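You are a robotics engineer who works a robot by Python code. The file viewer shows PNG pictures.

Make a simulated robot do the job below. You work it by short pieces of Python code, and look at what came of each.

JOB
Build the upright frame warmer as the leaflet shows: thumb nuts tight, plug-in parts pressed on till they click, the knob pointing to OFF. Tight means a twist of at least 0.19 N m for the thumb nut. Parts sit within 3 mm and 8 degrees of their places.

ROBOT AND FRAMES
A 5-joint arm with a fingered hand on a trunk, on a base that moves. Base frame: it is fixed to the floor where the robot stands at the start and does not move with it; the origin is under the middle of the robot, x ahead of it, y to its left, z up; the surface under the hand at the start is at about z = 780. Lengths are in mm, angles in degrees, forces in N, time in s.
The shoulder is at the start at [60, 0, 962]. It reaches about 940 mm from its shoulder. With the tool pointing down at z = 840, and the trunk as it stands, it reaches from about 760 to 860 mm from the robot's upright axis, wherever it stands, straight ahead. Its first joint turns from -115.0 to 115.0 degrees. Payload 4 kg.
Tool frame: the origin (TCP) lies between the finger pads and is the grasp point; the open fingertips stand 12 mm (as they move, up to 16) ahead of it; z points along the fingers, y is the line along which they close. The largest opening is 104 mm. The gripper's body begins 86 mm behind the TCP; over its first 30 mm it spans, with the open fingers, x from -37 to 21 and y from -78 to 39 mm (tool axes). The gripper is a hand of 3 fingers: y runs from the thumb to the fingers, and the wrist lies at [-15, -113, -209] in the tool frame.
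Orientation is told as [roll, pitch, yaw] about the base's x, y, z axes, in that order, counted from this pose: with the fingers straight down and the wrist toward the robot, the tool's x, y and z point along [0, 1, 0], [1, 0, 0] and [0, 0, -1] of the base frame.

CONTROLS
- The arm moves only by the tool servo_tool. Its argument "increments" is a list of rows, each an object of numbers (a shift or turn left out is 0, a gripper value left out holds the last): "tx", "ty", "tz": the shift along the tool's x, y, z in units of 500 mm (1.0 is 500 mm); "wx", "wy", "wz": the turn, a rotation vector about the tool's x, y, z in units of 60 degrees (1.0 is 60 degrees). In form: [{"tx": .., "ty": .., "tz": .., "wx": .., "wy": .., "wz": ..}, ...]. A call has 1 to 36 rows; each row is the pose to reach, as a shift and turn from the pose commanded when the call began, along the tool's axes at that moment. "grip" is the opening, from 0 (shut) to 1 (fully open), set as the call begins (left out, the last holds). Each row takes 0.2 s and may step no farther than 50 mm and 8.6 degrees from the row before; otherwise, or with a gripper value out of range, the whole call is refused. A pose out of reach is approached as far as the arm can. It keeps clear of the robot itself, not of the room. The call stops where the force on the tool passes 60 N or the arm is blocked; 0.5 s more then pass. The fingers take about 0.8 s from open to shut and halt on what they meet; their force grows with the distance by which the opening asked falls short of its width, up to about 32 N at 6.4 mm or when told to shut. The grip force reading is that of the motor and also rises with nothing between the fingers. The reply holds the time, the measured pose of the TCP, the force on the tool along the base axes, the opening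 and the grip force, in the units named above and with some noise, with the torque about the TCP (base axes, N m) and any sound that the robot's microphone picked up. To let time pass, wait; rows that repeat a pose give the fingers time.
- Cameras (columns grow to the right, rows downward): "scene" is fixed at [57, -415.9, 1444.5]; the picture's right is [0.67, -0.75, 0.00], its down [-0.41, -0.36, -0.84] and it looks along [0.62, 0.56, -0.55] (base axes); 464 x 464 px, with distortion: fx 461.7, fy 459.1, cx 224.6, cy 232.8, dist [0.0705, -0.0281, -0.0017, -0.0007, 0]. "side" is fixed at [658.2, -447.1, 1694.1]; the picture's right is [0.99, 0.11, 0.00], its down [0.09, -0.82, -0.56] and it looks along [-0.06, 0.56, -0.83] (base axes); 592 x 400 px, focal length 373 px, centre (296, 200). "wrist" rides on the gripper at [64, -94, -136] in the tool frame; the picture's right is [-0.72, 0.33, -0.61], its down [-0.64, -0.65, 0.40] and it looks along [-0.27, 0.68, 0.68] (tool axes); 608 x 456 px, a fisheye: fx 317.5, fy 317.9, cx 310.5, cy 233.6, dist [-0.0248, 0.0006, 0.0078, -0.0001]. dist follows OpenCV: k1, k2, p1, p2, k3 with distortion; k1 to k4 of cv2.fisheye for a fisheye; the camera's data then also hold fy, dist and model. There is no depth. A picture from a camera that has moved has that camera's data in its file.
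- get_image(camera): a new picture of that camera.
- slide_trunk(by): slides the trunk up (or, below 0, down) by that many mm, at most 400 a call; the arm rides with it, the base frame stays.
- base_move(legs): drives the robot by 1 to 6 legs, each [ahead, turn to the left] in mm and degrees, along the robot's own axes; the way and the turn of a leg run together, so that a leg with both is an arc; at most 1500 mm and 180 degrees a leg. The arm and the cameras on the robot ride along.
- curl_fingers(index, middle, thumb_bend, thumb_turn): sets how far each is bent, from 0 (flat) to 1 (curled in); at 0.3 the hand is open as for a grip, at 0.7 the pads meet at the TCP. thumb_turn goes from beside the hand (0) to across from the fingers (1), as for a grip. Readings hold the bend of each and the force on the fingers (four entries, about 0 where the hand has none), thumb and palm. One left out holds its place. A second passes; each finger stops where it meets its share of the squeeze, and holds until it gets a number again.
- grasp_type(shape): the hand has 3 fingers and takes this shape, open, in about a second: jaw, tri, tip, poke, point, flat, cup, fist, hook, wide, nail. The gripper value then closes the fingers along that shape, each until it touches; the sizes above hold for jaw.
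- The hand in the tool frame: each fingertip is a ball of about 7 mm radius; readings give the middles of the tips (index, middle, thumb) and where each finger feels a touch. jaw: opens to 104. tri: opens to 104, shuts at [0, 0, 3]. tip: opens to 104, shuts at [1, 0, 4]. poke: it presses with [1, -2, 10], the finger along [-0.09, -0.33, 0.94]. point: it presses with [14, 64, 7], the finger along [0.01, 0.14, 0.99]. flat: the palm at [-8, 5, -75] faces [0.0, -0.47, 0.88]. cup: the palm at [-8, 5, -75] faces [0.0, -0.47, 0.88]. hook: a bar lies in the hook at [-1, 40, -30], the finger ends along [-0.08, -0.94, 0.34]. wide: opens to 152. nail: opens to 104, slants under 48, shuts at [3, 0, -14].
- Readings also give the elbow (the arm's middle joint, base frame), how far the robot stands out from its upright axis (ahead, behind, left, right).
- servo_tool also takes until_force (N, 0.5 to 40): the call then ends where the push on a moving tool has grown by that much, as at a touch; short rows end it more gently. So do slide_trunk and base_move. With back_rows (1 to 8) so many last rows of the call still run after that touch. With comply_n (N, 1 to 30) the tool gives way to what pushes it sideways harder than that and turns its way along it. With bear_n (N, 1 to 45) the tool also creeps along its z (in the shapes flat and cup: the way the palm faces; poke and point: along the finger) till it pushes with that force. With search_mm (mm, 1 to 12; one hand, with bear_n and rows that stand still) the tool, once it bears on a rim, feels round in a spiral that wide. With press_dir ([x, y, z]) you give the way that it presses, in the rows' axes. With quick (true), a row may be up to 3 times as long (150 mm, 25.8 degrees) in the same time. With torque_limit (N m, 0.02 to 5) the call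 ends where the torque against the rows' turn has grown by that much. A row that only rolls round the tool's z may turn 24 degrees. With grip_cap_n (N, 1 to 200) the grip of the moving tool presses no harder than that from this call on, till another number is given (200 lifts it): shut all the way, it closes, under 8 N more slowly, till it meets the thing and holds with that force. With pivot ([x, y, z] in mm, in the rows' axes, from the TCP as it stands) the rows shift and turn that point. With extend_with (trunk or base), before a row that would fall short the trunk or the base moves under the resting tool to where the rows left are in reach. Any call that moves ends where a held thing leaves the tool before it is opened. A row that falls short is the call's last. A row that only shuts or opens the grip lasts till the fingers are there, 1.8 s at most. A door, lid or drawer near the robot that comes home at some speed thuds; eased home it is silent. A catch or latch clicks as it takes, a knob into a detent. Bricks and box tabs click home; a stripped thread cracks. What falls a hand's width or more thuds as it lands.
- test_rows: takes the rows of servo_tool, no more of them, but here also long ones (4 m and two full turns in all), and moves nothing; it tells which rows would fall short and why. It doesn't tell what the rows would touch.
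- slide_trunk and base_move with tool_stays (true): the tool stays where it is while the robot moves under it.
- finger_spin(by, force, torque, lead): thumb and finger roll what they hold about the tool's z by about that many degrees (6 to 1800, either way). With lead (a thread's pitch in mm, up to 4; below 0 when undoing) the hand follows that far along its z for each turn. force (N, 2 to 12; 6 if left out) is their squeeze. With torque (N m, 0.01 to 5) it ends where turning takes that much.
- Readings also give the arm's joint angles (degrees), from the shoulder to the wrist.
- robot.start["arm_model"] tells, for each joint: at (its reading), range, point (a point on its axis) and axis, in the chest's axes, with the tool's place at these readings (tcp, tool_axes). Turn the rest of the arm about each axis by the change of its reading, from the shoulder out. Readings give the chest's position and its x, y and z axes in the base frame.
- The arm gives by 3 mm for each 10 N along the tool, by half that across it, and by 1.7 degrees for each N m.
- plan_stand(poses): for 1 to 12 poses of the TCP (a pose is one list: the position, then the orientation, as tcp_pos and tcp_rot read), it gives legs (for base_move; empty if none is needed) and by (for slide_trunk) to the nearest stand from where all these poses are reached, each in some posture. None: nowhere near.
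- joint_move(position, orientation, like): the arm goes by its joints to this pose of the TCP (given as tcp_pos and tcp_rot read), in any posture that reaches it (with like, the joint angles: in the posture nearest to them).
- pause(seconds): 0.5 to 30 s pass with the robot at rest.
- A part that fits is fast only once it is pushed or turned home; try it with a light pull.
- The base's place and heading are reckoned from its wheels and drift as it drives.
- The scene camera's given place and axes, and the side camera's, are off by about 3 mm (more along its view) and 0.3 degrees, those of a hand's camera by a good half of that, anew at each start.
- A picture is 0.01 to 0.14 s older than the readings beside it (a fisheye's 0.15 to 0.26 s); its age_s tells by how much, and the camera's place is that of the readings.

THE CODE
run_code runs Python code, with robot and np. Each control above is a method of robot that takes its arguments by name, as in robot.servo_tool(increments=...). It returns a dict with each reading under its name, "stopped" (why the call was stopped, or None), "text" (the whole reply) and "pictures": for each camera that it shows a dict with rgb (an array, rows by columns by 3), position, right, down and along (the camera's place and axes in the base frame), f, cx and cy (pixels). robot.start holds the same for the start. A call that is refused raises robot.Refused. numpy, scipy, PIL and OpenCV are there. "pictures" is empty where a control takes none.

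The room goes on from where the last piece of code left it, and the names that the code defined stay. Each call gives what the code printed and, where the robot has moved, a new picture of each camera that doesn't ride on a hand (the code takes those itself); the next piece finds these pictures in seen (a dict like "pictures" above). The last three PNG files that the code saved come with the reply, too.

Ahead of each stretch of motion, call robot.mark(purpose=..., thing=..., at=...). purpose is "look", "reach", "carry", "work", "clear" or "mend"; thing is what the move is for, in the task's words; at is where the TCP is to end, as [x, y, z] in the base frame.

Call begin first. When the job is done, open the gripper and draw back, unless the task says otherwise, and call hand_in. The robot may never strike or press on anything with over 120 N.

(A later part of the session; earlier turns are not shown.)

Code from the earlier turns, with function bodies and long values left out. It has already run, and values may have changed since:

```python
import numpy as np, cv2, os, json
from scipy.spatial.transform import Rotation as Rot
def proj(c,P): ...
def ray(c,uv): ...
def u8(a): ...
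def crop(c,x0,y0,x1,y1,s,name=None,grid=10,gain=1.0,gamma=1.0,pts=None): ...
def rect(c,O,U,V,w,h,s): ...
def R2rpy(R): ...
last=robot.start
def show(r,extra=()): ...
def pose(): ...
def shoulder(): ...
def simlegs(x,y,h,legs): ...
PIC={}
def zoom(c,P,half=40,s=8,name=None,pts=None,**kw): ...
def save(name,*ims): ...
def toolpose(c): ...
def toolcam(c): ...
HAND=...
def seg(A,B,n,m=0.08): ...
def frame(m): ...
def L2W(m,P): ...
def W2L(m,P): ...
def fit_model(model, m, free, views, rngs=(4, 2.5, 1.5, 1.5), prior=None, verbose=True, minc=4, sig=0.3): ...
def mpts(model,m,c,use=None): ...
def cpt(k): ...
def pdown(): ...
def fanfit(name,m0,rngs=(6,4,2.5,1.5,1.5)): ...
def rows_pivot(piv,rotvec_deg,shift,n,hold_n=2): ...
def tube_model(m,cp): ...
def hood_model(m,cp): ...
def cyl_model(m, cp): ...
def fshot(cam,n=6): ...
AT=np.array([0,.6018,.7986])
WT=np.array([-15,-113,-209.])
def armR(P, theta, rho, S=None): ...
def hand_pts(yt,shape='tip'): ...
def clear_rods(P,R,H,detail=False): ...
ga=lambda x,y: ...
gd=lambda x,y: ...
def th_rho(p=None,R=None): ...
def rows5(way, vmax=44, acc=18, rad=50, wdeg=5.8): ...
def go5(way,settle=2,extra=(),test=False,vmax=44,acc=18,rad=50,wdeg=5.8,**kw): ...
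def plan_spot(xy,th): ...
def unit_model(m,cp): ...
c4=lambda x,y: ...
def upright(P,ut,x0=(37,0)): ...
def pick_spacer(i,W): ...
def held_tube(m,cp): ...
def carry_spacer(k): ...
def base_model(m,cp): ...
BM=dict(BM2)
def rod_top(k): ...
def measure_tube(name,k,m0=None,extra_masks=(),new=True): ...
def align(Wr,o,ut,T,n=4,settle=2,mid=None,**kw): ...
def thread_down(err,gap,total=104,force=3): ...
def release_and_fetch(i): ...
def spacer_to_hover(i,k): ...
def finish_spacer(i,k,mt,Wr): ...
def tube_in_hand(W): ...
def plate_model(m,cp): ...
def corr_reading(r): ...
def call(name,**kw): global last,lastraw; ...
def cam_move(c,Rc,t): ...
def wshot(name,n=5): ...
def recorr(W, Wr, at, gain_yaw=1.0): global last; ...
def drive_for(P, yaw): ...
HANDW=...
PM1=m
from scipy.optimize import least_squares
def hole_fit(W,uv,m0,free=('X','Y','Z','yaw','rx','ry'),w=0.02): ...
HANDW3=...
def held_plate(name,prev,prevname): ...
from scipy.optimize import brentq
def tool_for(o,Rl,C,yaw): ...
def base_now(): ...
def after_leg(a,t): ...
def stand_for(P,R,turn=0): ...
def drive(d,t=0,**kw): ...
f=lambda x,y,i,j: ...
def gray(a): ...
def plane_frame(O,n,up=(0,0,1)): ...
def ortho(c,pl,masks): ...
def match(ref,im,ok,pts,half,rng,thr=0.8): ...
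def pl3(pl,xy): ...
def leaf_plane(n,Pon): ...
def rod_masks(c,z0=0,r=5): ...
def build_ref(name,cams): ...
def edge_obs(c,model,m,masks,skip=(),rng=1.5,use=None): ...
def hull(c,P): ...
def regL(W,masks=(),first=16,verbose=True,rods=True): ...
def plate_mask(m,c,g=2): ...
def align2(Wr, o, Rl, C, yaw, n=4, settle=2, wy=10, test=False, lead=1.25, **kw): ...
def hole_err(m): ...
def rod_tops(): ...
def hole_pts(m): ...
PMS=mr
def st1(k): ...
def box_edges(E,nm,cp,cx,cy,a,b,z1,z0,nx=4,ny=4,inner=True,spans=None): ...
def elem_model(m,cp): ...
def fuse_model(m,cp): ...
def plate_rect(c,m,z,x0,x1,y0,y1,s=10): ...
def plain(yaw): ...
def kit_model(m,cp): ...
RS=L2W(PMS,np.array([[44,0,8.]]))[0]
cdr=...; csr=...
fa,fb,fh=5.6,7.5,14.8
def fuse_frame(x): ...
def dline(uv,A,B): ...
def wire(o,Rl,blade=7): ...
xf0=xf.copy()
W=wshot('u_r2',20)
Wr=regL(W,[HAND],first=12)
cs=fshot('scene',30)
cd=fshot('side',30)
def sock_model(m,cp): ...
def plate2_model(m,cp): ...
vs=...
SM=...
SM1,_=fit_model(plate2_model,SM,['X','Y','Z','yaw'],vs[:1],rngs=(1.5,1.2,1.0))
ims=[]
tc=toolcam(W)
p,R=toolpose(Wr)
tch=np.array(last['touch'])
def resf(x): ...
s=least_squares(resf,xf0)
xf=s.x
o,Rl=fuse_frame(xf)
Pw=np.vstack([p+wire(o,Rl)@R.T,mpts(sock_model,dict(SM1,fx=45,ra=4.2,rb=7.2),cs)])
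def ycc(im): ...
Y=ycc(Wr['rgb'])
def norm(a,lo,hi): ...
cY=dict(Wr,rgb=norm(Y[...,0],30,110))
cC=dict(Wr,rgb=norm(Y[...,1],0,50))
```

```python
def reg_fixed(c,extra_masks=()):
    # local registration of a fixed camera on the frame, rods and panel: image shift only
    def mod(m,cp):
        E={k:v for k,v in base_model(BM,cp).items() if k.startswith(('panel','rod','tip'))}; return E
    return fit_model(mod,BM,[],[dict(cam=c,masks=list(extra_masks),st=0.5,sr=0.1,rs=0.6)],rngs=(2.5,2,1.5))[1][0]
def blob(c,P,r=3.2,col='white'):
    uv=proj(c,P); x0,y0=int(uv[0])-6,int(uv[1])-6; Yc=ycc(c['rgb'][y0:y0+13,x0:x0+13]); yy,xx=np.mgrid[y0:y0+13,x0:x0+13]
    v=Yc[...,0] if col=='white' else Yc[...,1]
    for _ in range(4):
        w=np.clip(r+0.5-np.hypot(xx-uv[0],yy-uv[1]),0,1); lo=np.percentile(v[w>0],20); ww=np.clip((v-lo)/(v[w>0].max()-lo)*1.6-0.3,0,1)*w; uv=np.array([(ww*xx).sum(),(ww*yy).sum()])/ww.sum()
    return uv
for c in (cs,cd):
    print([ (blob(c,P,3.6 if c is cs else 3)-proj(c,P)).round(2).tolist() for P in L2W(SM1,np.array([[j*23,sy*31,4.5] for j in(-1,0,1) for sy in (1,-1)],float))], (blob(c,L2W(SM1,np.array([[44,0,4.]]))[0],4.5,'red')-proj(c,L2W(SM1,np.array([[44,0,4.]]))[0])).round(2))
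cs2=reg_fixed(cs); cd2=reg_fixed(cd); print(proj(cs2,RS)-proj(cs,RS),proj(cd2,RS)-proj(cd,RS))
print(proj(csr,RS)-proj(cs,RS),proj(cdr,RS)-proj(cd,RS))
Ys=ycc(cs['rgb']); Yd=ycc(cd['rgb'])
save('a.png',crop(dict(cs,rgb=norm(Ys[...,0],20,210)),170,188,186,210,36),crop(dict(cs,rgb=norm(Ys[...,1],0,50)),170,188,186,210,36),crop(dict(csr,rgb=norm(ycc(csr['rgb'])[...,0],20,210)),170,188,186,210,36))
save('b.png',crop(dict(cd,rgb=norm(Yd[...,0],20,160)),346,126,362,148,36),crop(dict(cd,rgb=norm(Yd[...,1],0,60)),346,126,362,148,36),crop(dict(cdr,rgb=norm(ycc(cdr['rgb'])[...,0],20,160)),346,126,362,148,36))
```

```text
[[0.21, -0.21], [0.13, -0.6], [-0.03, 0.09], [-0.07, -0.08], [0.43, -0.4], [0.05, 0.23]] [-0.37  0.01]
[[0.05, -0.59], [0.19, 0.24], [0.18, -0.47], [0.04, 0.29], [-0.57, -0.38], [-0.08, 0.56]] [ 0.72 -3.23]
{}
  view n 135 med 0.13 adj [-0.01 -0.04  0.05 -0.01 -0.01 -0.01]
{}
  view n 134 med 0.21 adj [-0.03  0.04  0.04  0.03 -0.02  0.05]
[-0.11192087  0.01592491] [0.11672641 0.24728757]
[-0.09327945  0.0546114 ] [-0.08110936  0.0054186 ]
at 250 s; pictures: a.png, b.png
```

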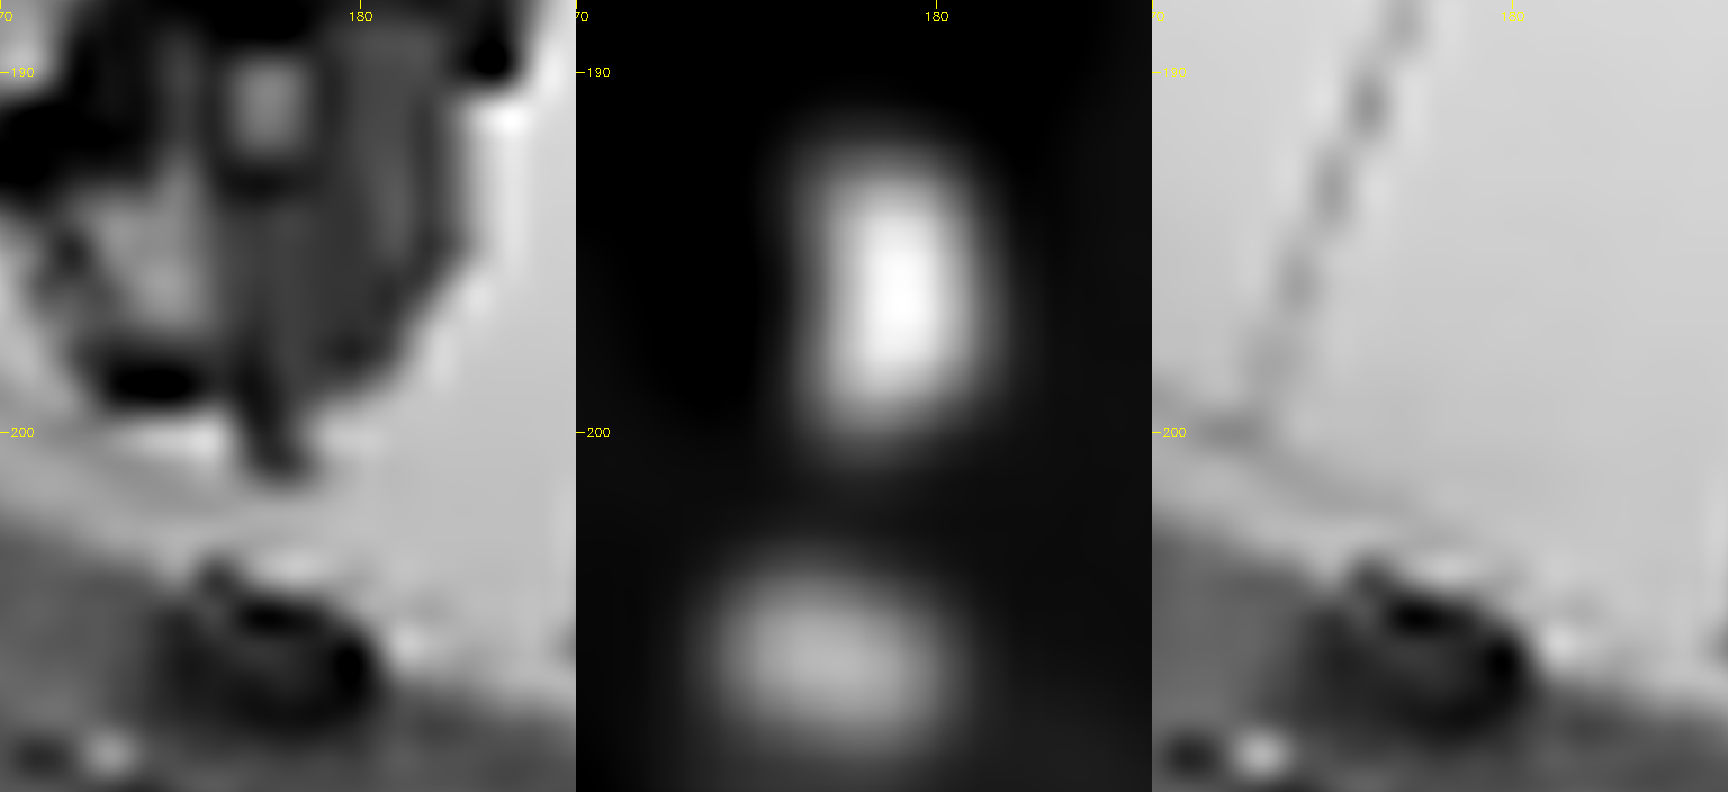

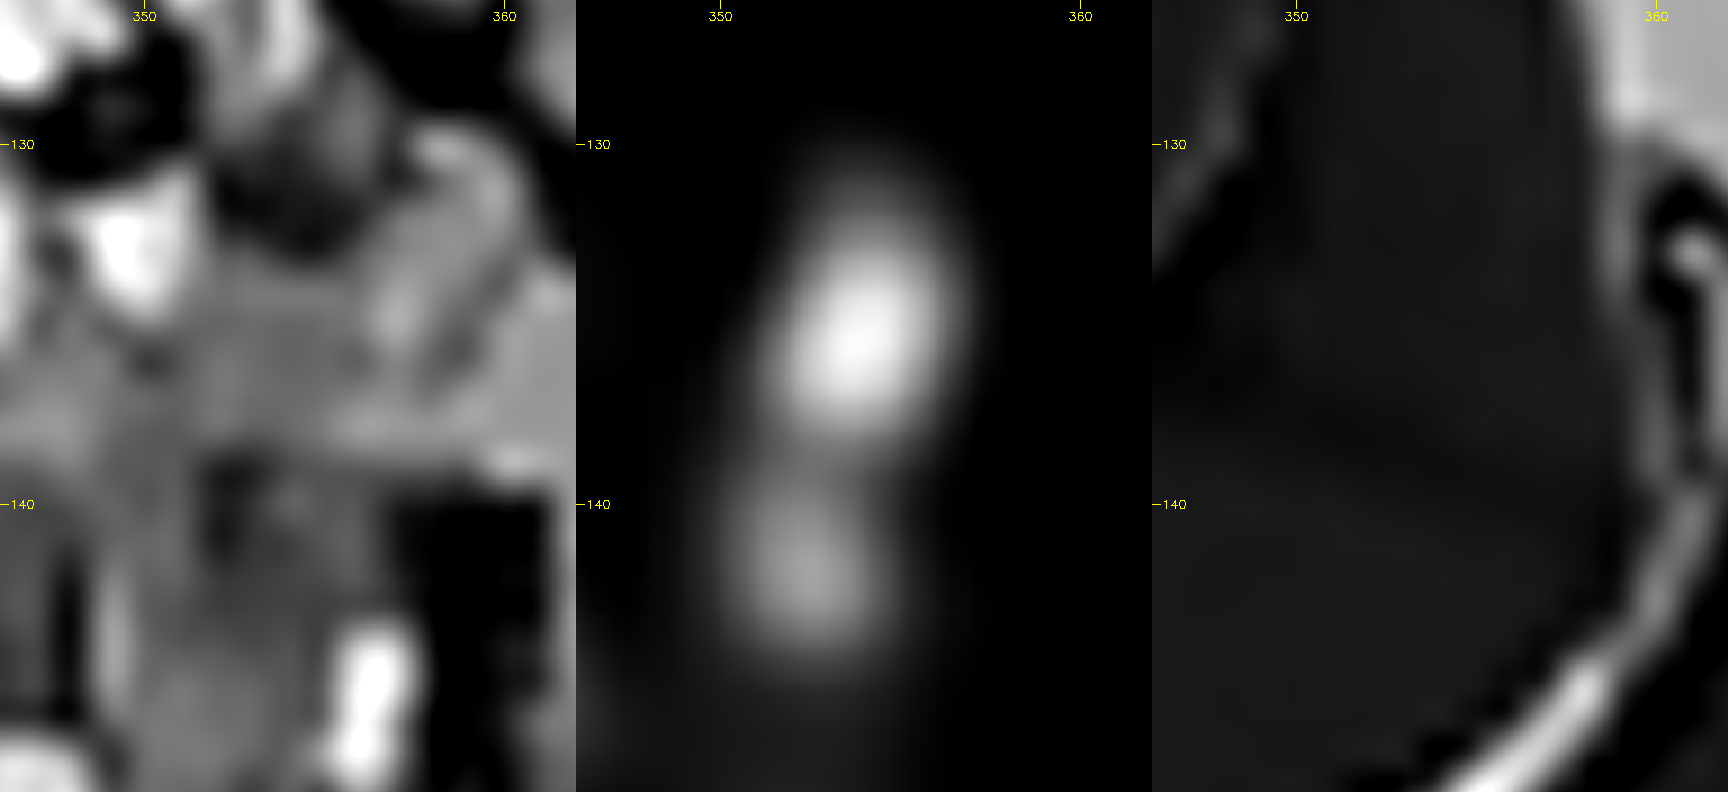

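```python
def rays_for(c,x0,y0,w,h,ss):
    gx,gy=np.meshgrid(np.linspace(x0-1,x0+w,5),np.linspace(y0-1,y0+h,5)); D=np.array([ray(c,(a,b)) for a,b in zip(gx.ravel(),gy.ravel())])
    B=lambda x,y:np.stack([x*0+1,x-x0,y-y0,(x-x0)**2,(x-x0)*(y-y0),(y-y0)**2],-1); co=np.linalg.lstsq(B(gx.ravel(),gy.ravel()),D,rcond=None)[0]
    rs=np.random.RandomState(0); xx,yy=np.meshgrid(x0+(np.arange(w*ss)+0.5)/ss-0.5,y0+(np.arange(h*ss)+0.5)/ss-0.5)
    xx=xx+(rs.rand(*xx.shape)-0.5)/ss; yy=yy+(rs.rand(*xx.shape)-0.5)/ss
    D=B(xx,yy)@co; return D/np.linalg.norm(D,axis=-1,keepdims=True)
def hit_box(O,D,C,Rb,half):
    o=Rb.T@(O-C); d=D@Rb; t1=(-np.asarray(half)-o)/d; t2=(np.asarray(half)-o)/d; tn=np.minimum(t1,t2); tf=np.maximum(t1,t2).min(-1); ax=tn.argmax(-1); t=tn.max(-1)
    return np.where(t<tf,t,np.inf),ax
def hit_caps(O,D,A,B,r,n=7):
    t=np.full(D.shape[:2],np.inf)
    for s_ in np.linspace(0,1,n):
        C=A+(B-A)*s_-O; b=D@C; q=b*b-(C@C-r*r); t=np.minimum(t,np.where(q>0,b-np.sqrt(np.abs(q)),np.inf))
    return t
def down(a,ss,sig): 
    a=cv2.GaussianBlur(a.astype(np.float32),(0,0),sig*ss); return a.reshape(a.shape[0]//ss,ss,a.shape[1]//ss,ss).mean((1,3))
ss=7; tips=np.array(last['fingertips']); p,R=toolpose(Wr)
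JN=tips+np.array([[0,11,-12],[0,11,-12],[0,-12,-13]])
VV=[]
for c,box in ((cs2,(171,190,15,20)),(cd2,(347,127,14,20))):
    D=rays_for(c,*box,ss); O=np.asarray(c['position']); tf=np.min([hit_caps(O,D,p+R@a,p+R@b,r_) for a,b,r_ in zip(tips,JN,(7,7,7.5))],0)
    Os,Rs=frame(SM1); ts,axs=hit_box(O,D,L2W(SM1,np.array([[44,0,4.05]]))[0],Rs,[4.1,7,4.05])
    VV.append((O,D,tf,ts,axs,ycc(c['rgb'][box[1]:box[1]+box[3],box[0]:box[0]+box[2]]),box))
bgY=ycc(csr['rgb'][190:210,171:186])[...,0]
def render_res(x,dbg=False):
    o,Rl=fuse_frame(x); Rw=R@Rl; out=[]; ims=[]
    for j,(O,D,tf,ts,axs,I,box) in enumerate(VV):
        tb,ax=hit_box(O,D,p+R@o+Rw@[0,0,-fh/2],Rw,[fa,fb,fh/2]); tl,_=hit_box(O,D,p+R@o+Rw@[0,0,-fh-x[6]/2],Rw,[0.6,x[7],x[6]/2])
        tm=np.minimum(np.minimum(tb,tl),np.minimum(tf,ts)); hit=np.isfinite(tm)
        L=[hit&(tm==tb)&(ax==k) for k in range(3)]+[hit&(tm==ts)&(axs==k) for k in range(3)]+[hit&(tm==tl)]
        A_=np.stack([down(l,ss,0.95) for l in L]+[np.ones(I.shape[:2])],-1).reshape(-1,8); y=I[...,1].ravel()
        co=np.linalg.lstsq(np.vstack([A_,0.05*np.eye(8)]),np.r_[y,0.05*np.array([30]*6+[10,0])],rcond=None)[0]; r=A_@co-y; out.append(r/5); ims.append((I[...,1],(A_@co).reshape(I.shape[:2])))
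        if j==0:
            cb=down(hit&(tm==tl),ss,0.35); cf=down(hit&(tm==tb),ss,0.35); cg=down(hit&(tm==tf),ss,0.35); yy,xx=np.mgrid[190:210,171:186]
            mk=((yy>=200)&(yy<=202)&(xx>=175)&(xx<=182))|((yy>=198)&(yy<=199)&(xx>=178)&(xx<=183))
            mod=bgY*(1-cb-cf-cg)+55*cb+52*cf+60*cg; mod=mod+0.55*(mod-cv2.GaussianBlur(mod,(0,0),1.0))*(cv2.GaussianBlur(cb+cf,(0,0),1.2)>0.01)
            out.append((mod-I[...,0])[mk]/14); ims.append((I[...,0]/4,mod/4))
    return (out,ims) if dbg else np.concatenate(out)
def hull_d(uv,o,Rl):
    P=np.array([o+Rl@[a*fa,b*fb,-c*fh] for a in(1,-1) for b in(1,-1) for c in(0,1)]); h=cv2.convexHull((proj(tc,P)*1000).astype(np.float32))
    return cv2.pointPolygonTest(h,(uv[0]*1000.,uv[1]*1000.),True)/1000
def wrist_res(x):
    o,Rl=fuse_frame(x); C=lambda a,b,c:o+Rl@np.array([a*fa,b*fb,-c*fh]); r=[]
    for uv in ((307.35,284),(308.2,287),(309.0,290.3)): r.append((dline(uv,C(1,1,0),C(1,-1,0))-x[8])/0.15)
    for uv in ((278.5,292.2),(281.5,290.7),(284.5,288.9),(288.5,286.9),(292,285.0),(295.5,282.8),(277.3,295.3),(278.5,297.2)): r.append((hull_d(uv,o,Rl)-0.15)/0.35)
    r.append(dline((295,288.3),C(-1,1,0),C(-1,-1,0))/0.8); r.append(x[8]/0.4)
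    L=(tch-[0,1.1,0]-o)@Rl; r+=[(L[1,0]-fa+0.5)/1.0,(L[2,0]+fa-0.5)/1.0,(L[0,1]-fb+0.3)/1.2,(x[6]-7)/0.7,(x[7]-3.5)/0.3]
    return np.array(r)
def jac_fd(f,x,h):
    return np.stack([(f(x+h[i]*np.eye(len(x))[i])-f(x-h[i]*np.eye(len(x))[i]))/(2*h[i]) for i in range(len(x))],1)
F_=lambda x:np.concatenate([wrist_res(x),render_res(x)]); hh=np.array([.2,.2,.2,1,1,1,.3,.2,.1])
for x0_ in (np.r_[xf,7,3.5,0],np.r_[-4.6,2,-1,7,9,38,7,3.5,0]):
    s=least_squares(F_,x0_,jac=lambda x:jac_fd(F_,x,hh),max_nfev=25); x_=s.x; o,Rl=fuse_frame(x_)
    print(round(s.cost,1),x_.round(2),np.sqrt(np.diag(np.linalg.inv(s.jac.T@s.jac))).round(2)); print(wrist_res(x_).round(1))
    print(Rot.from_matrix(R@Rl).as_euler('xyz',degrees=True).round(1),'blade tip in plate',W2L(SM1,p+R@(o+Rl@[0,0,-fh-x_[6]])).round(2))
xf=x_; _,ims=render_res(xf,True)
save('a.png',*[cv2.resize(norm(a,-5,65),None,fx=18,fy=18,interpolation=cv2.INTER_CUBIC) for pr in ims for a in pr])
save('b.png',crop(Wr,262,272,322,322,16,gamma=0.7,pts=p+wire(o,Rl)@R.T))
```

```text
93.4 [-3.49  2.86 -1.34 11.06 -0.06 35.19  7.14  3.67 -0.2 ] [0.15 0.21 0.13 1.26 0.82 1.28 0.3  0.24 0.18]
[ 4.1  0.3 -4.6 -0.6 -0.1 -0.3  0.4  0.7 -1.1 -1.2 -0.5 -0.7 -0.5  1.2  0.6  0.5  0.2  0.6]
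[-12.7   5.2 -13.1] blade tip in plate [42.07 -3.71 20.56]
93.5 [-3.48  2.84 -1.36 10.89 -0.04 35.16  7.16  3.7  -0.21] [0.16 0.24 0.14 1.39 0.85 1.3  0.3  0.23 0.18]
[ 4.   0.3 -4.6 -0.5 -0.  -0.3  0.4  0.7 -1.1 -1.3 -0.5 -0.6 -0.5  1.3  0.6  0.5  0.2  0.7]
[-12.6   5.1 -13.1] blade tip in plate [42.11 -3.71 20.54]
at 250 s; pictures: a.png, b.png
```

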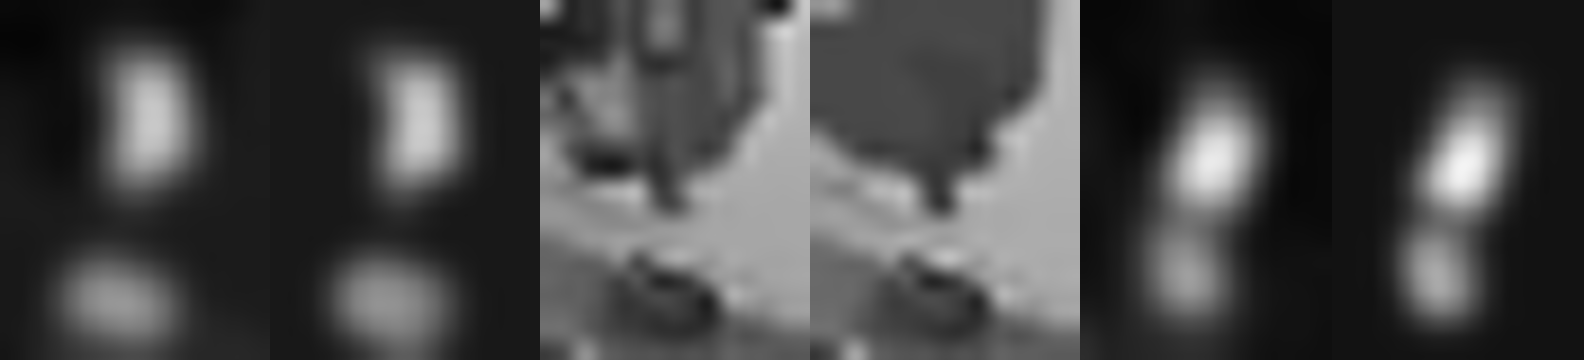

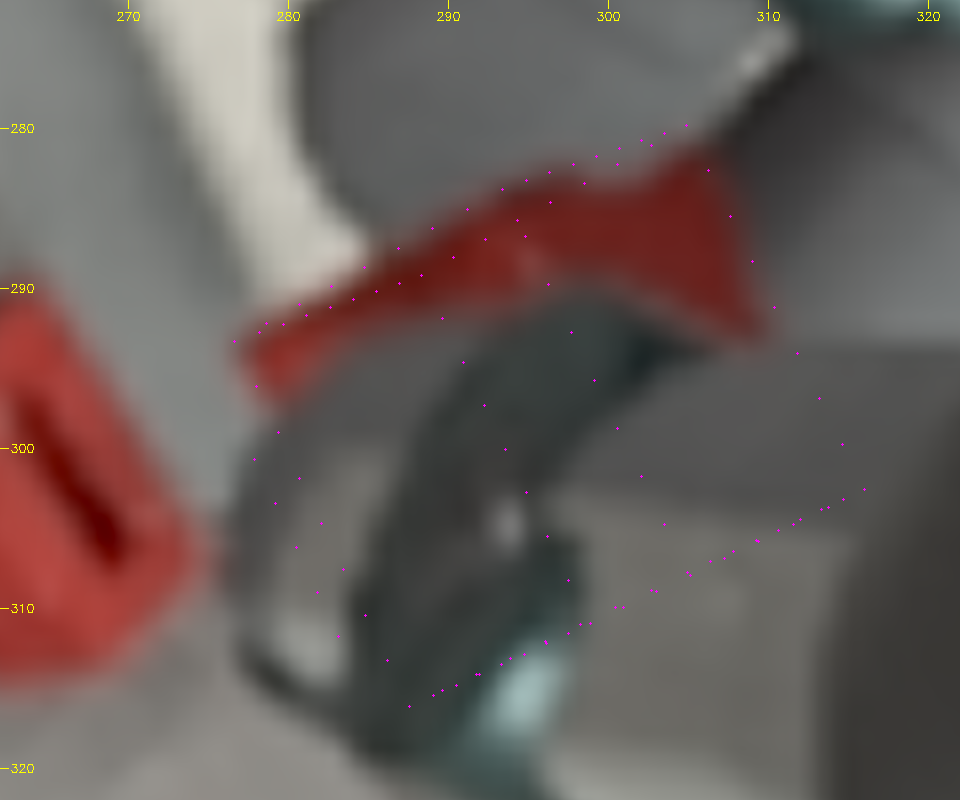

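```python
r=robot.get_image(camera='wrist'); print([k for k in r if k!='pictures']); print(r['text'])
r=robot.test_rows(increments=[dict(tx=0.0)]); print([k for k in r if k!='pictures']); print(r['text'])
```

```text
['stopped', 'text', 'taken']
taken
['stopped', 'text', 'every row is in reach', 'fingertips at the last pose, as now bent (base frame)']
every row is in reach
fingertips at the last pose, as now bent (base frame): [[746.0, 363.0, 888.0], [753.0, 350.0, 890.0], [733.0, 351.0, 892.0]]
at 250 s; pictures: scene, side
```

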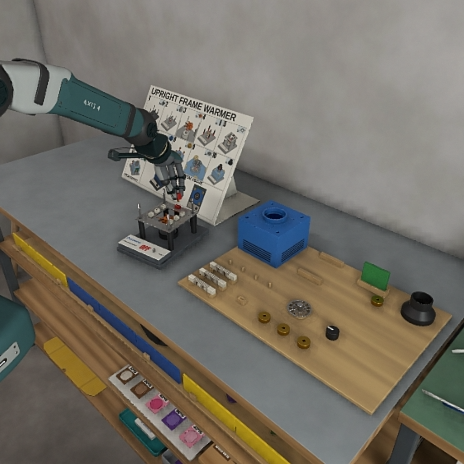

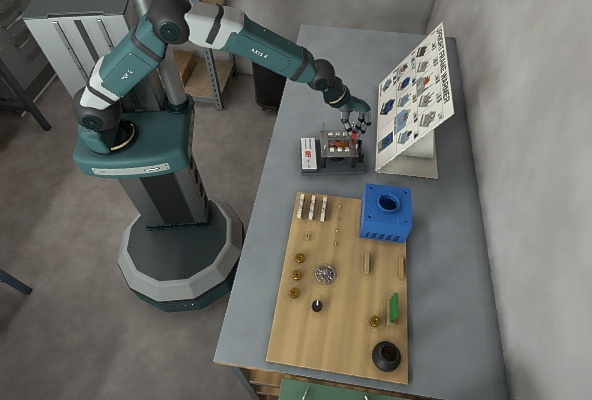

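```python
def render_res(x,dbg=False):
    o,Rl=fuse_frame(x); Rw=R@Rl; out=[]; ims=[]
    for j,(O,D,tf,ts,axs,I,box) in enumerate(VV):
        Oj=O+x[11+2*j]*np.asarray((cs2,cd2)[j]['right'])+x[12+2*j]*np.asarray((cs2,cd2)[j]['down'])
        tb,ax=hit_box(Oj,D,p+R@o+Rw@[0,0,-fh/2],Rw,[fa,fb,fh/2]); tl,_=hit_box(Oj,D,p+R@o+Rw@[0,0,-fh-x[6]/2],Rw,[0.6,x[7],x[6]/2])
        ts,axs=hit_box(Oj,D,L2W(SM1,np.array([[44,0,4.05]]))[0],Rs,[4.1,7,4.05])
        tm=np.minimum(np.minimum(tb,tl),np.minimum(tf,ts)); hit=np.isfinite(tm)
        L=[hit&(tm==tb)&(ax==k) for k in range(3)]+[hit&(tm==ts)&(axs==k) for k in range(3)]+[hit&(tm==tl)]
        A_=np.stack([down(l,ss,x[9+j]) for l in L]+[np.ones(I.shape[:2])],-1).reshape(-1,8); y=I[...,1].ravel()
        co=np.linalg.lstsq(np.vstack([A_,0.05*np.eye(8)]),np.r_[y,0.05*np.array([40]*6+[10,0])],rcond=None)[0]; r=A_@co-y; out.append(r/4); ims.append((I[...,1],(A_@co).reshape(I.shape[:2])))
        if dbg: print(co.round(0))
        if j==0:
            cb=down(hit&(tm==tl),ss,0.35); cf=down(hit&(tm==tb),ss,0.35); cg=down(hit&(tm==tf),ss,0.35); yy,xx=np.mgrid[190:210,171:186]
            mk=((yy>=200)&(yy<=202)&(xx>=175)&(xx<=182))|((yy>=198)&(yy<=199)&(xx>=178)&(xx<=183))
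            mod=bgY*(1-cb-cf-cg)+55*cb+52*cf+60*cg; mod=mod+0.55*(mod-cv2.GaussianBlur(mod,(0,0),1.0))*(cv2.GaussianBlur(cb+cf,(0,0),1.2)>0.01)
            out.append((mod-I[...,0])[mk]/14); ims.append((I[...,0]/4,mod/4))
    return (out,ims) if dbg else np.concatenate(out)
def wrist_res(x):
    o,Rl=fuse_frame(x); C=lambda a,b,c:o+Rl@np.array([a*fa,b*fb,-c*fh]); r=[]
    r.append((hull_d((307.35,284),o,Rl))/0.4)
    for uv in ((308.2,287),(309.0,290.3)):
        d_=hull_d(uv,o,Rl); r.append(d_/0.3 if d_<0 else d_/1.0)
    for uv in ((278.5,292.2),(281.5,290.7),(284.5,288.9),(288.5,286.9),(292,285.0),(295.5,282.8),(277.3,295.3),(278.5,297.2)): r.append((hull_d(uv,o,Rl)-0.15)/0.35)
    r.append(dline((295,288.3),C(-1,1,0),C(-1,-1,0))/0.8); r.append(x[8]/0.4)
    L=(tch-[0,1.1,0]-o)@Rl; r+=[(L[1,0]-fa+0.5)/1.0,(L[2,0]+fa-0.5)/1.0,(L[0,1]-fb+0.3)/1.2,(x[6]-7)/0.7,(x[7]-3.5)/0.3]+list(x[11:15]/0.35)
    return np.array(r)
F_=lambda x:np.concatenate([wrist_res(x),render_res(x)]); hh=np.array([.2,.2,.2,1,1,1,.3,.2,.1,.05,.05,.2,.2,.2,.2])
for x0_ in (np.r_[xf[:9],1.2,1.2,0,0,0,0],np.r_[-4.6,2.1,-.9,7.4,9.1,27.4,7,3.5,0,1.2,1.2,0,0,0,0]):
    s=least_squares(F_,x0_,jac=lambda x:jac_fd(F_,x,hh),max_nfev=25); x_=s.x; o,Rl=fuse_frame(x_)
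    print(round(s.cost,1),x_.round(2),np.sqrt(np.diag(np.linalg.inv(s.jac.T@s.jac))).round(2)); print(wrist_res(x_).round(1))
    print(Rot.from_matrix(R@Rl).as_euler('xyz',degrees=True).round(1),'blade tip in plate',W2L(SM1,p+R@(o+Rl@[0,0,-fh-x_[6]])).round(2))
xf=x_; _,ims=render_res(xf,True)
save('a.png',*[cv2.resize(norm(a,-5,65),None,fx=18,fy=18,interpolation=cv2.INTER_CUBIC) for pr in ims for a in pr])
save('b.png',crop(Wr,262,272,322,322,16,gamma=0.7,pts=p+wire(o,Rl)@R.T))
```

```text
75.9 [-3.21  3.04 -1.49 11.12  0.06 31.67  7.38  3.64  0.    1.08  1.31 -0.11  0.14  0.49  0.3 ] [0.17 0.24 0.22 1.31 0.91 1.48 0.33 0.24 0.4  0.06 0.05 0.19 0.2  0.23 0.28]
[-1.3  0.2  1.  -0.7 -0.1 -0.3  0.5  0.8 -0.4 -0.3  0.2 -0.4  0.   1.3  0.5  0.2  0.5  0.5 -0.3  0.4  1.4  0.9]
[-12.6   6.   -9.7] blade tip in plate [42.08 -3.5  20.43]
76.2 [-3.15  2.94 -1.61 10.75  0.17 31.37  7.38  3.59  0.    1.09  1.32 -0.16  0.08  0.52  0.27] [0.18 0.21 0.22 1.24 0.92 1.77 0.3  0.23 0.4  0.06 0.05 0.18 0.2  0.23 0.28]
[-1.2  0.2  1.1 -0.6 -0.1 -0.3  0.4  0.7 -0.5 -0.3  0.1 -0.3  0.   1.3  0.6  0.2  0.5  0.3 -0.5  0.2  1.5  0.8]
[-12.4   5.8  -9.3] blade tip in plate [42.11 -3.42 20.51]
[ 8. 57. 16. 38. 24. 35. 17.  1.]
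[ 28.  86.  28.  89.  72.  41. -49.  -1.]
at 250 s; pictures: a.png, b.png
```

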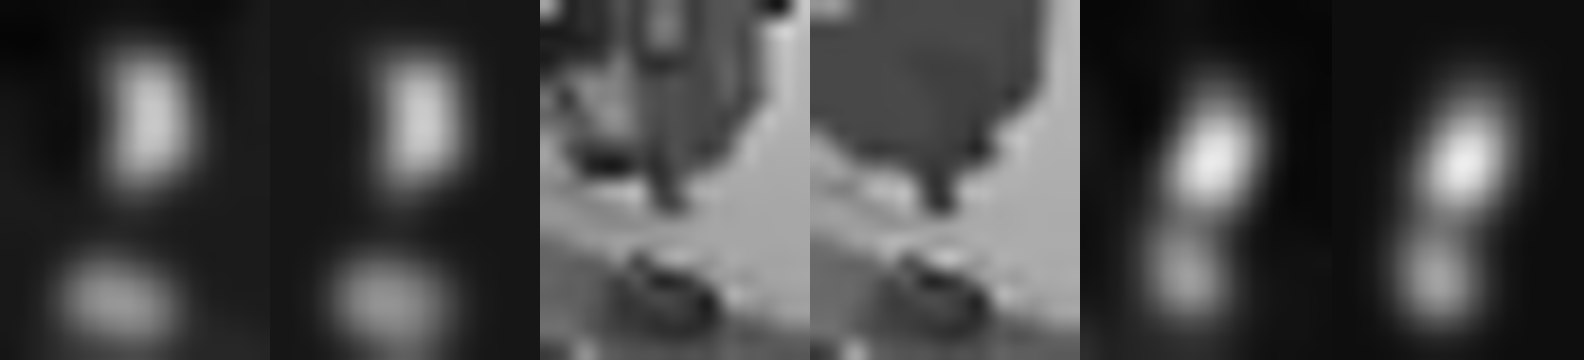

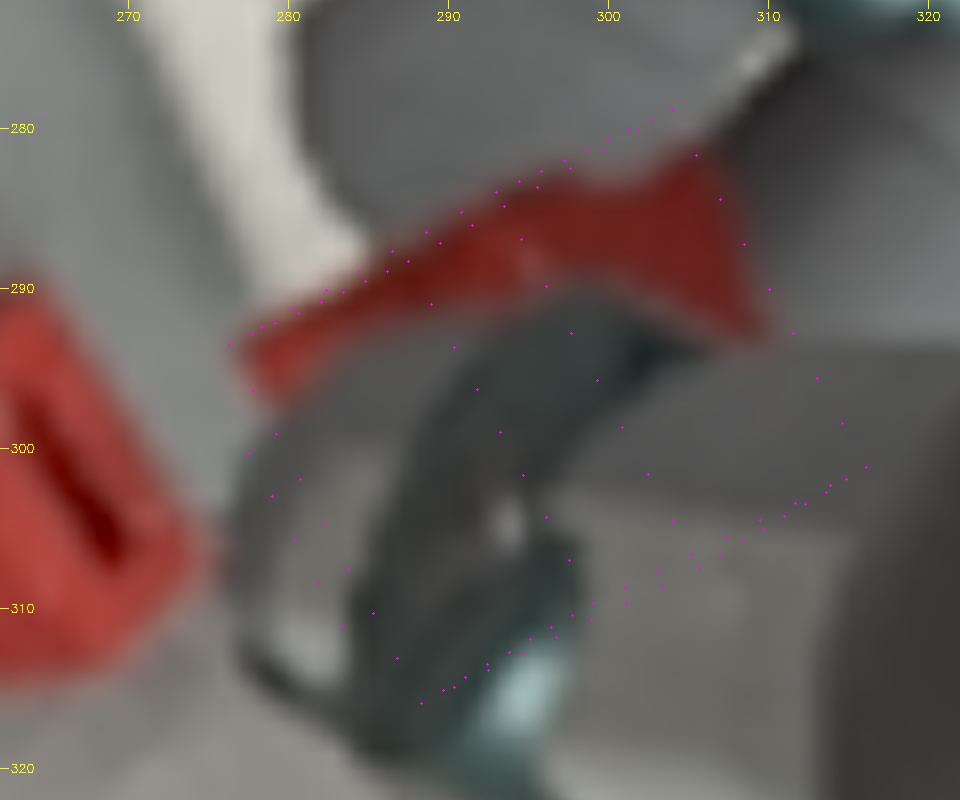

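```python
recorr(W,Wr,toolpose(Wr)[0])
XF1=xf.copy(); BLADE=7.2; o,Rl=fuse_frame(xf); RS=L2W(SM1,np.array([[44,0,8.1]]))[0]
def after_legs(legs):
    c,h=base_now(); x,y,h2=simlegs(c[0],c[1],h,legs); c2=np.array([x,y,c[2]])
    S2=c2+60*np.array([np.cos(np.radians(h2)),np.sin(np.radians(h2)),0]); Rz=Rot.from_euler('z',h-h2,degrees=True).as_matrix()
    return S2,(lambda P:c+Rz@(np.asarray(P,float)-c2)),(x,y,h2)
def stand_legs(P,R,mk):
    a=R@AT; w=np.asarray(P,float)+R@WT
    def f(d):
        q=(w-after_legs(mk(d))[0])[:2]; return a[0]*q[1]-a[1]*q[0]
    d=brentq(f,-900,900); S2,back,b=after_legs(mk(d))
    s=least_squares(lambda x:Rot.from_matrix(armR(P,x[0],x[1],S2).T@R).as_rotvec(),[37,0])
    return d,s.x,back(P),S2,b
Rf_=Rot.from_euler('z',SM1['yaw'],degrees=True).as_matrix()@Rot.from_euler('x',-3,degrees=True).as_matrix()
Rt=Rf_@Rl.T; Pt=RS+[0,0,8]-Rt@(o+Rl@[0,0,-fh-BLADE]); print(Pt,R2rpy(Rt))
d,x,H0,S2,b=stand_legs(Pt,Rt,lambda d:[[d,0],[120,18]]); print(d,x,H0,S2,b,np.linalg.norm((Pt-S2)[:2]))
print({k:round(v,1) for k,v in clear_rods(Pt-[0,0,16],Rt,hand_pts(9,'jaw')).items()})
p,_=pose(); x0=th_rho()
way=[[p[0],p[1],938,*x0],[H0[0],H0[1],938,*x]]
Q=go5(way+[[H0[0],H0[1],870,*x]],test=True,rad=25)
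```

```text
recorr by [-1.3  0.3  0. ] -0.09  total at 700,200: [-0.4 -3.3  0. ] -0.43
[737.52031995 348.68232097 890.3093163 ] [-5.65688072 -8.58065099 39.59999281]
173.72546927055237 [45.88834664 -7.80230199] [738.38557183 425.62208693 890.3093163 ] [ 155.42911284  -45.76751151 1032.4       ] (np.float64(126.1745483861367), np.float64(6.617318914320833), np.float64(-60.81861190125339)) 703.1506550713165
{'FL': np.float64(63.4), 'BL': np.float64(12.9), 'FR': np.float64(43.3), 'BR': np.float64(32.3), 'g1': np.float64(37.0), 'g-1': np.float64(38.4), 'floor': np.float64(54.8)}
9 every row is in reach
fingertips at the last pose, as now bent (base frame): [[745.0, 438.0, 866.0], [751.0, 424.0, 868.0], [731.0, 426.0, 867.0]]
at 250 s; pictures: scene, side
```

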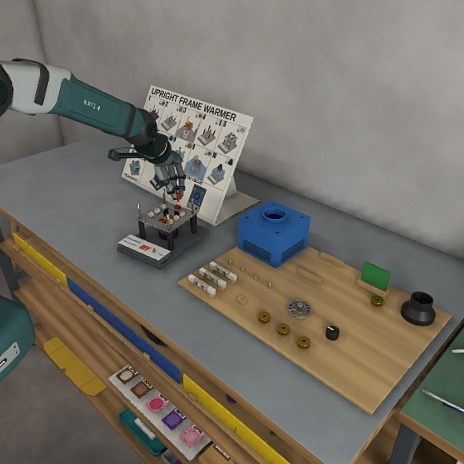

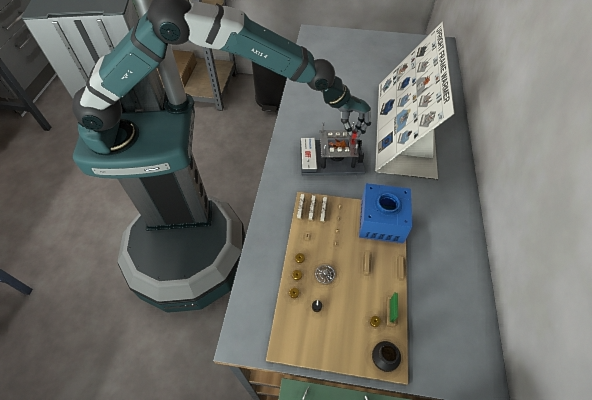

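```python
d,x,H0,S2,b=stand_legs(Pt,Rt,lambda d:[[d,0],[100,24]]); print(d,x,H0,S2,b)
robot.mark(purpose='mend',thing='fuse',at=list(Pt))
p,_=pose(); x0=th_rho()
go5([[p[0],p[1],915,*((x0+x)/2)],[H0[0],H0[1],938,*x]],vmax=30,acc=12,rad=20,settle=0)
r=call('base_move',legs=[[float(d),0],[100,24]]); show(r,['robot x, y, heading','finger forces','fingertips']); print(shoulder())
W=wshot('u_r3',16); Wr=regL(W,[HAND],first=24); recorr(W,Wr,toolpose(Wr)[0])
save('b.png',crop(PIC['u_r2'],262,272,322,322,15,gamma=0.7),crop(Wr,262,272,322,322,15,gamma=0.7))
save('c.png',crop(Wr,0,0,608,456,2,gamma=0.8,grid=50))
```

```text
193.73654926105598 [45.88834666 -7.802302  ] [746.77891818 352.58130215 890.3093163 ] [ 162.47303716  -41.13957778 1032.4       ] (np.float64(127.90302644882269), np.float64(7.900348395243967), np.float64(-54.81861190125339))
stopped=None | time=251.9 | tcp_pos=[746.7, 352.7, 937.7] | tcp_rot=[-5.8, -8.7, 15.97] | contact_force=[-0.4, 0.8, 0.1] | ft_torque=[-0.02, -0.02, -0.02] | gripper_width=2.4 | grip_force=11.2
   > touch: [[3.0, 8.6, 5.7], [-7.9, 9.1, 4.3], [-2.9, -1.5, 3.4]]
   > joints allow a turn about the tool's z of: [0.0, 0.0]
stopped=None | time=254.8 | tcp_pos=[736.0, 352.5, 938.7] | tcp_rot=[-5.9, -8.7, 39.87] | contact_force=[1.2, 0.3, -0.3] | ft_torque=[-0.01, 0.01, -0.01] | gripper_width=2.6 | grip_force=10.6 | robot x, y, heading=[126.9, 10.2, -54.7] | finger forces=[5.5, 8.1, 0.1, 0.1, 7.8, 0.0] | fingertips=[[7.3, 9.6, 4.9], [-9.6, 11.9, 5.1], [-1.0, -6.7, 1.8]]
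   > touch: [[3.0, 7.7, 4.5], [-8.3, 8.9, 4.2], [-2.8, -1.6, 3.6]]
[ 163.24589083  -37.70637527 1032.294     ]
u_r3 tool by camera [737.2 351.1 938.7] [-5.87 -8.64 39.97]
regL {'leaf': 76, 'panel': 24} med 0.026 adj [-0.67 -3.76 -0.06 -0.18 -0.03 -0.22] sd [0.03 0.02 0.06] tool [736.55 347.36 938.67] [-6.03 -8.54 39.78]
recorr by [-0.7  -3.76  0.  ] -0.22  total at 700,200: [-1.7 -6.9  0. ] -0.65
at 255 s; pictures: scene, side, b.png, c.png
```

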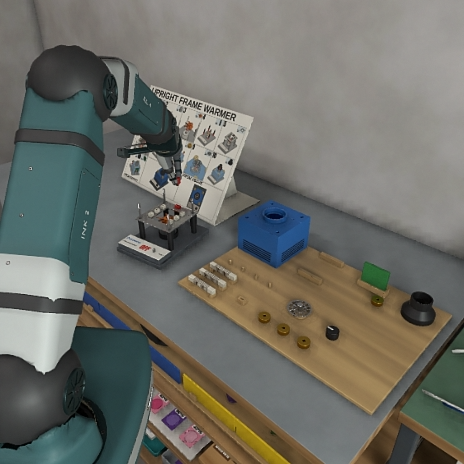

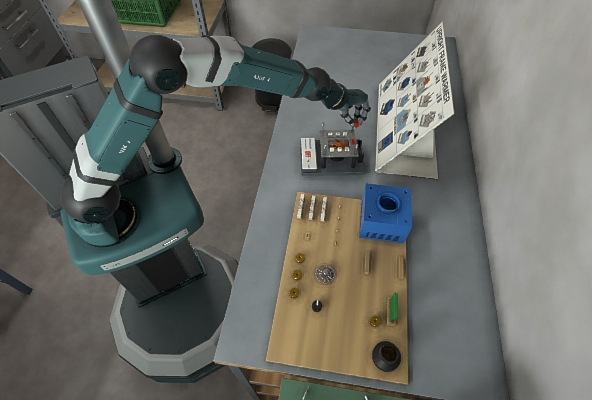

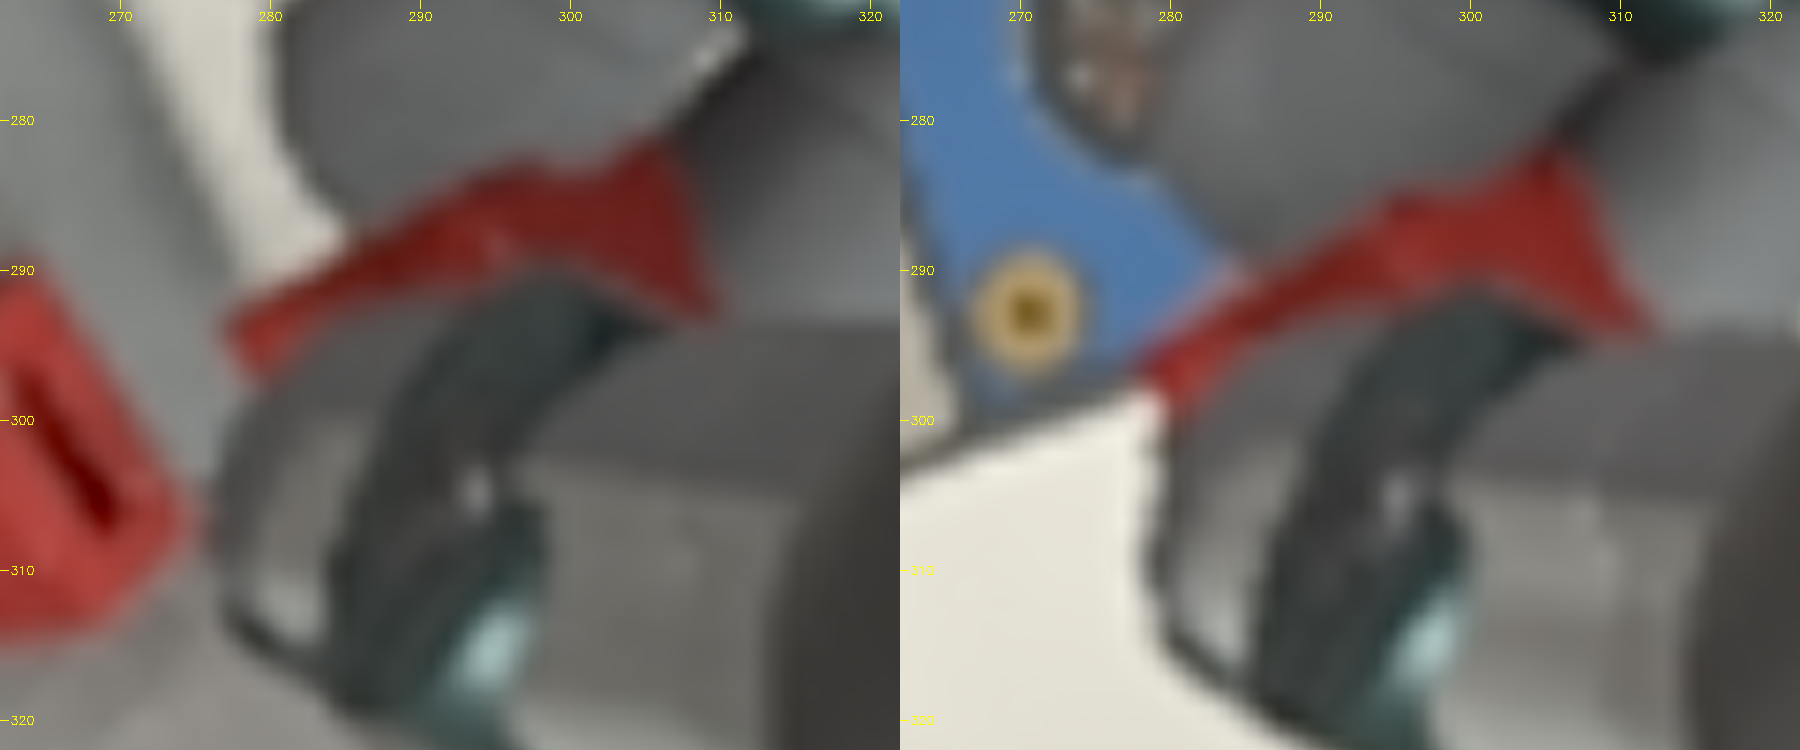

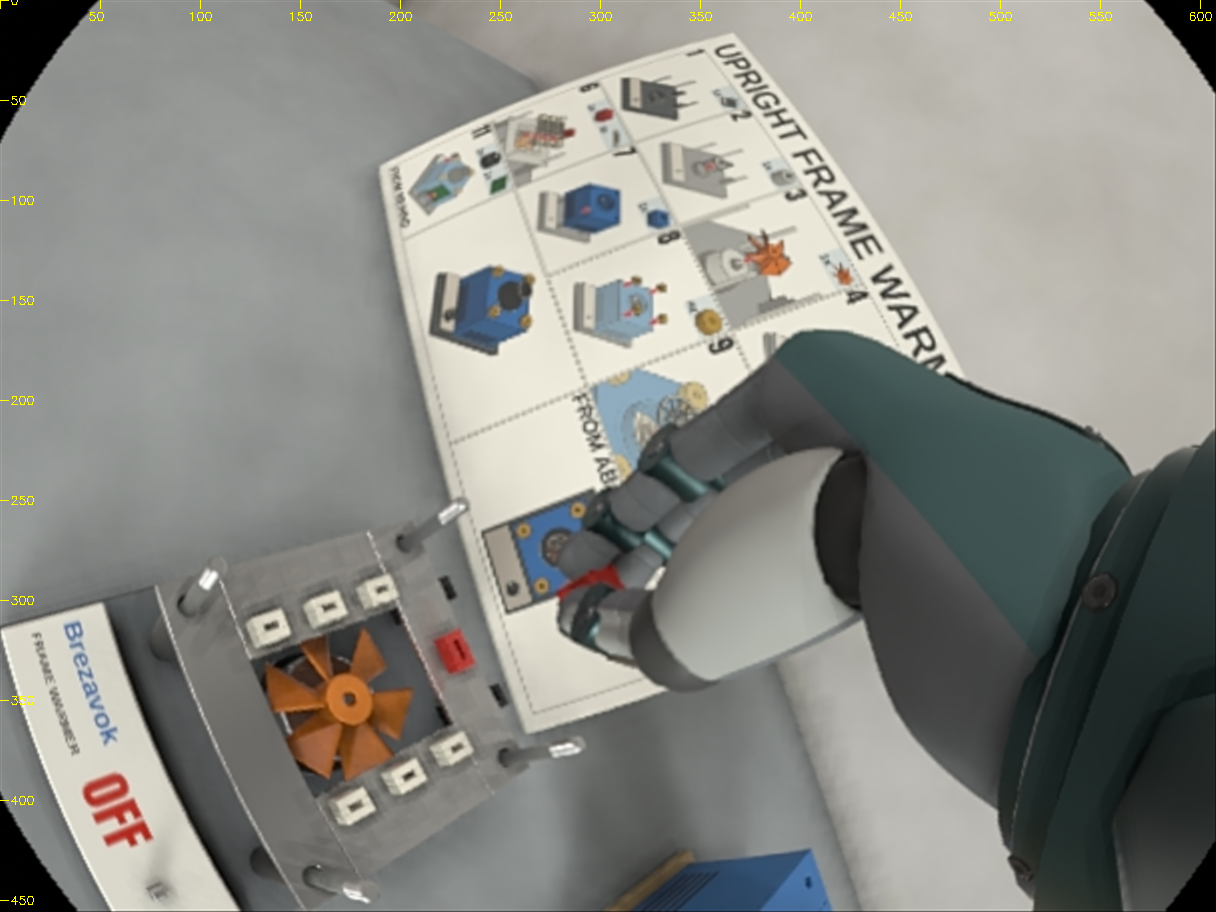

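```python
BGS=csr['rgb']
def fuse_views():
    global cs2,cd2
    a=fshot('scene',30); b=fshot('side',30); cs2=dict(cs2,rgb=a['rgb']); cd2=dict(cd2,rgb=b['rgb'])
fuse_views(); p,R=toolpose(Wr); Y=ycc(Wr['rgb']); Ys=ycc(cs2['rgb']); Yd=ycc(cd2['rgb'])
def tri3(c,P,half,s,lo,hi,ch):
    return zoom(dict(c,rgb=norm(ycc(c['rgb'])[...,ch],lo,hi)),P,half,s)
Pq=p+[0,0,-12]
save('a.png',zoom(cs2,Pq,10,30,gamma=0.8),tri3(cs2,Pq,10,30,20,210,0),tri3(cs2,Pq,10,30,0,50,1))
save('b.png',zoom(cd2,Pq,10,30,gamma=0.8),tri3(cd2,Pq,10,30,20,160,0),tri3(cd2,Pq,10,30,0,70,1))
save('c.png',crop(dict(Wr,rgb=norm(Y[...,0],30,130)),270,274,316,304,20),crop(dict(Wr,rgb=norm(Y[...,1],-10,55)),270,274,316,304,20))
print((np.array(last['touch'])-[0,1.1,0]-o)@Rl,(tch-[0,1.1,0]-o)@Rl)
```

```text
[[ 0.96936468  7.43029288 -5.68109908]
 [ 7.76449902 -1.61558868 -4.57738893]
 [-3.9767427  -2.38157751 -6.13189978]] [[ 1.41301949  7.43829721 -6.10900834]
 [ 6.44738505 -0.84322538 -5.69482605]
 [-4.51692277 -1.83067544 -5.18600739]]
at 255 s; pictures: a.png, b.png, c.png
```

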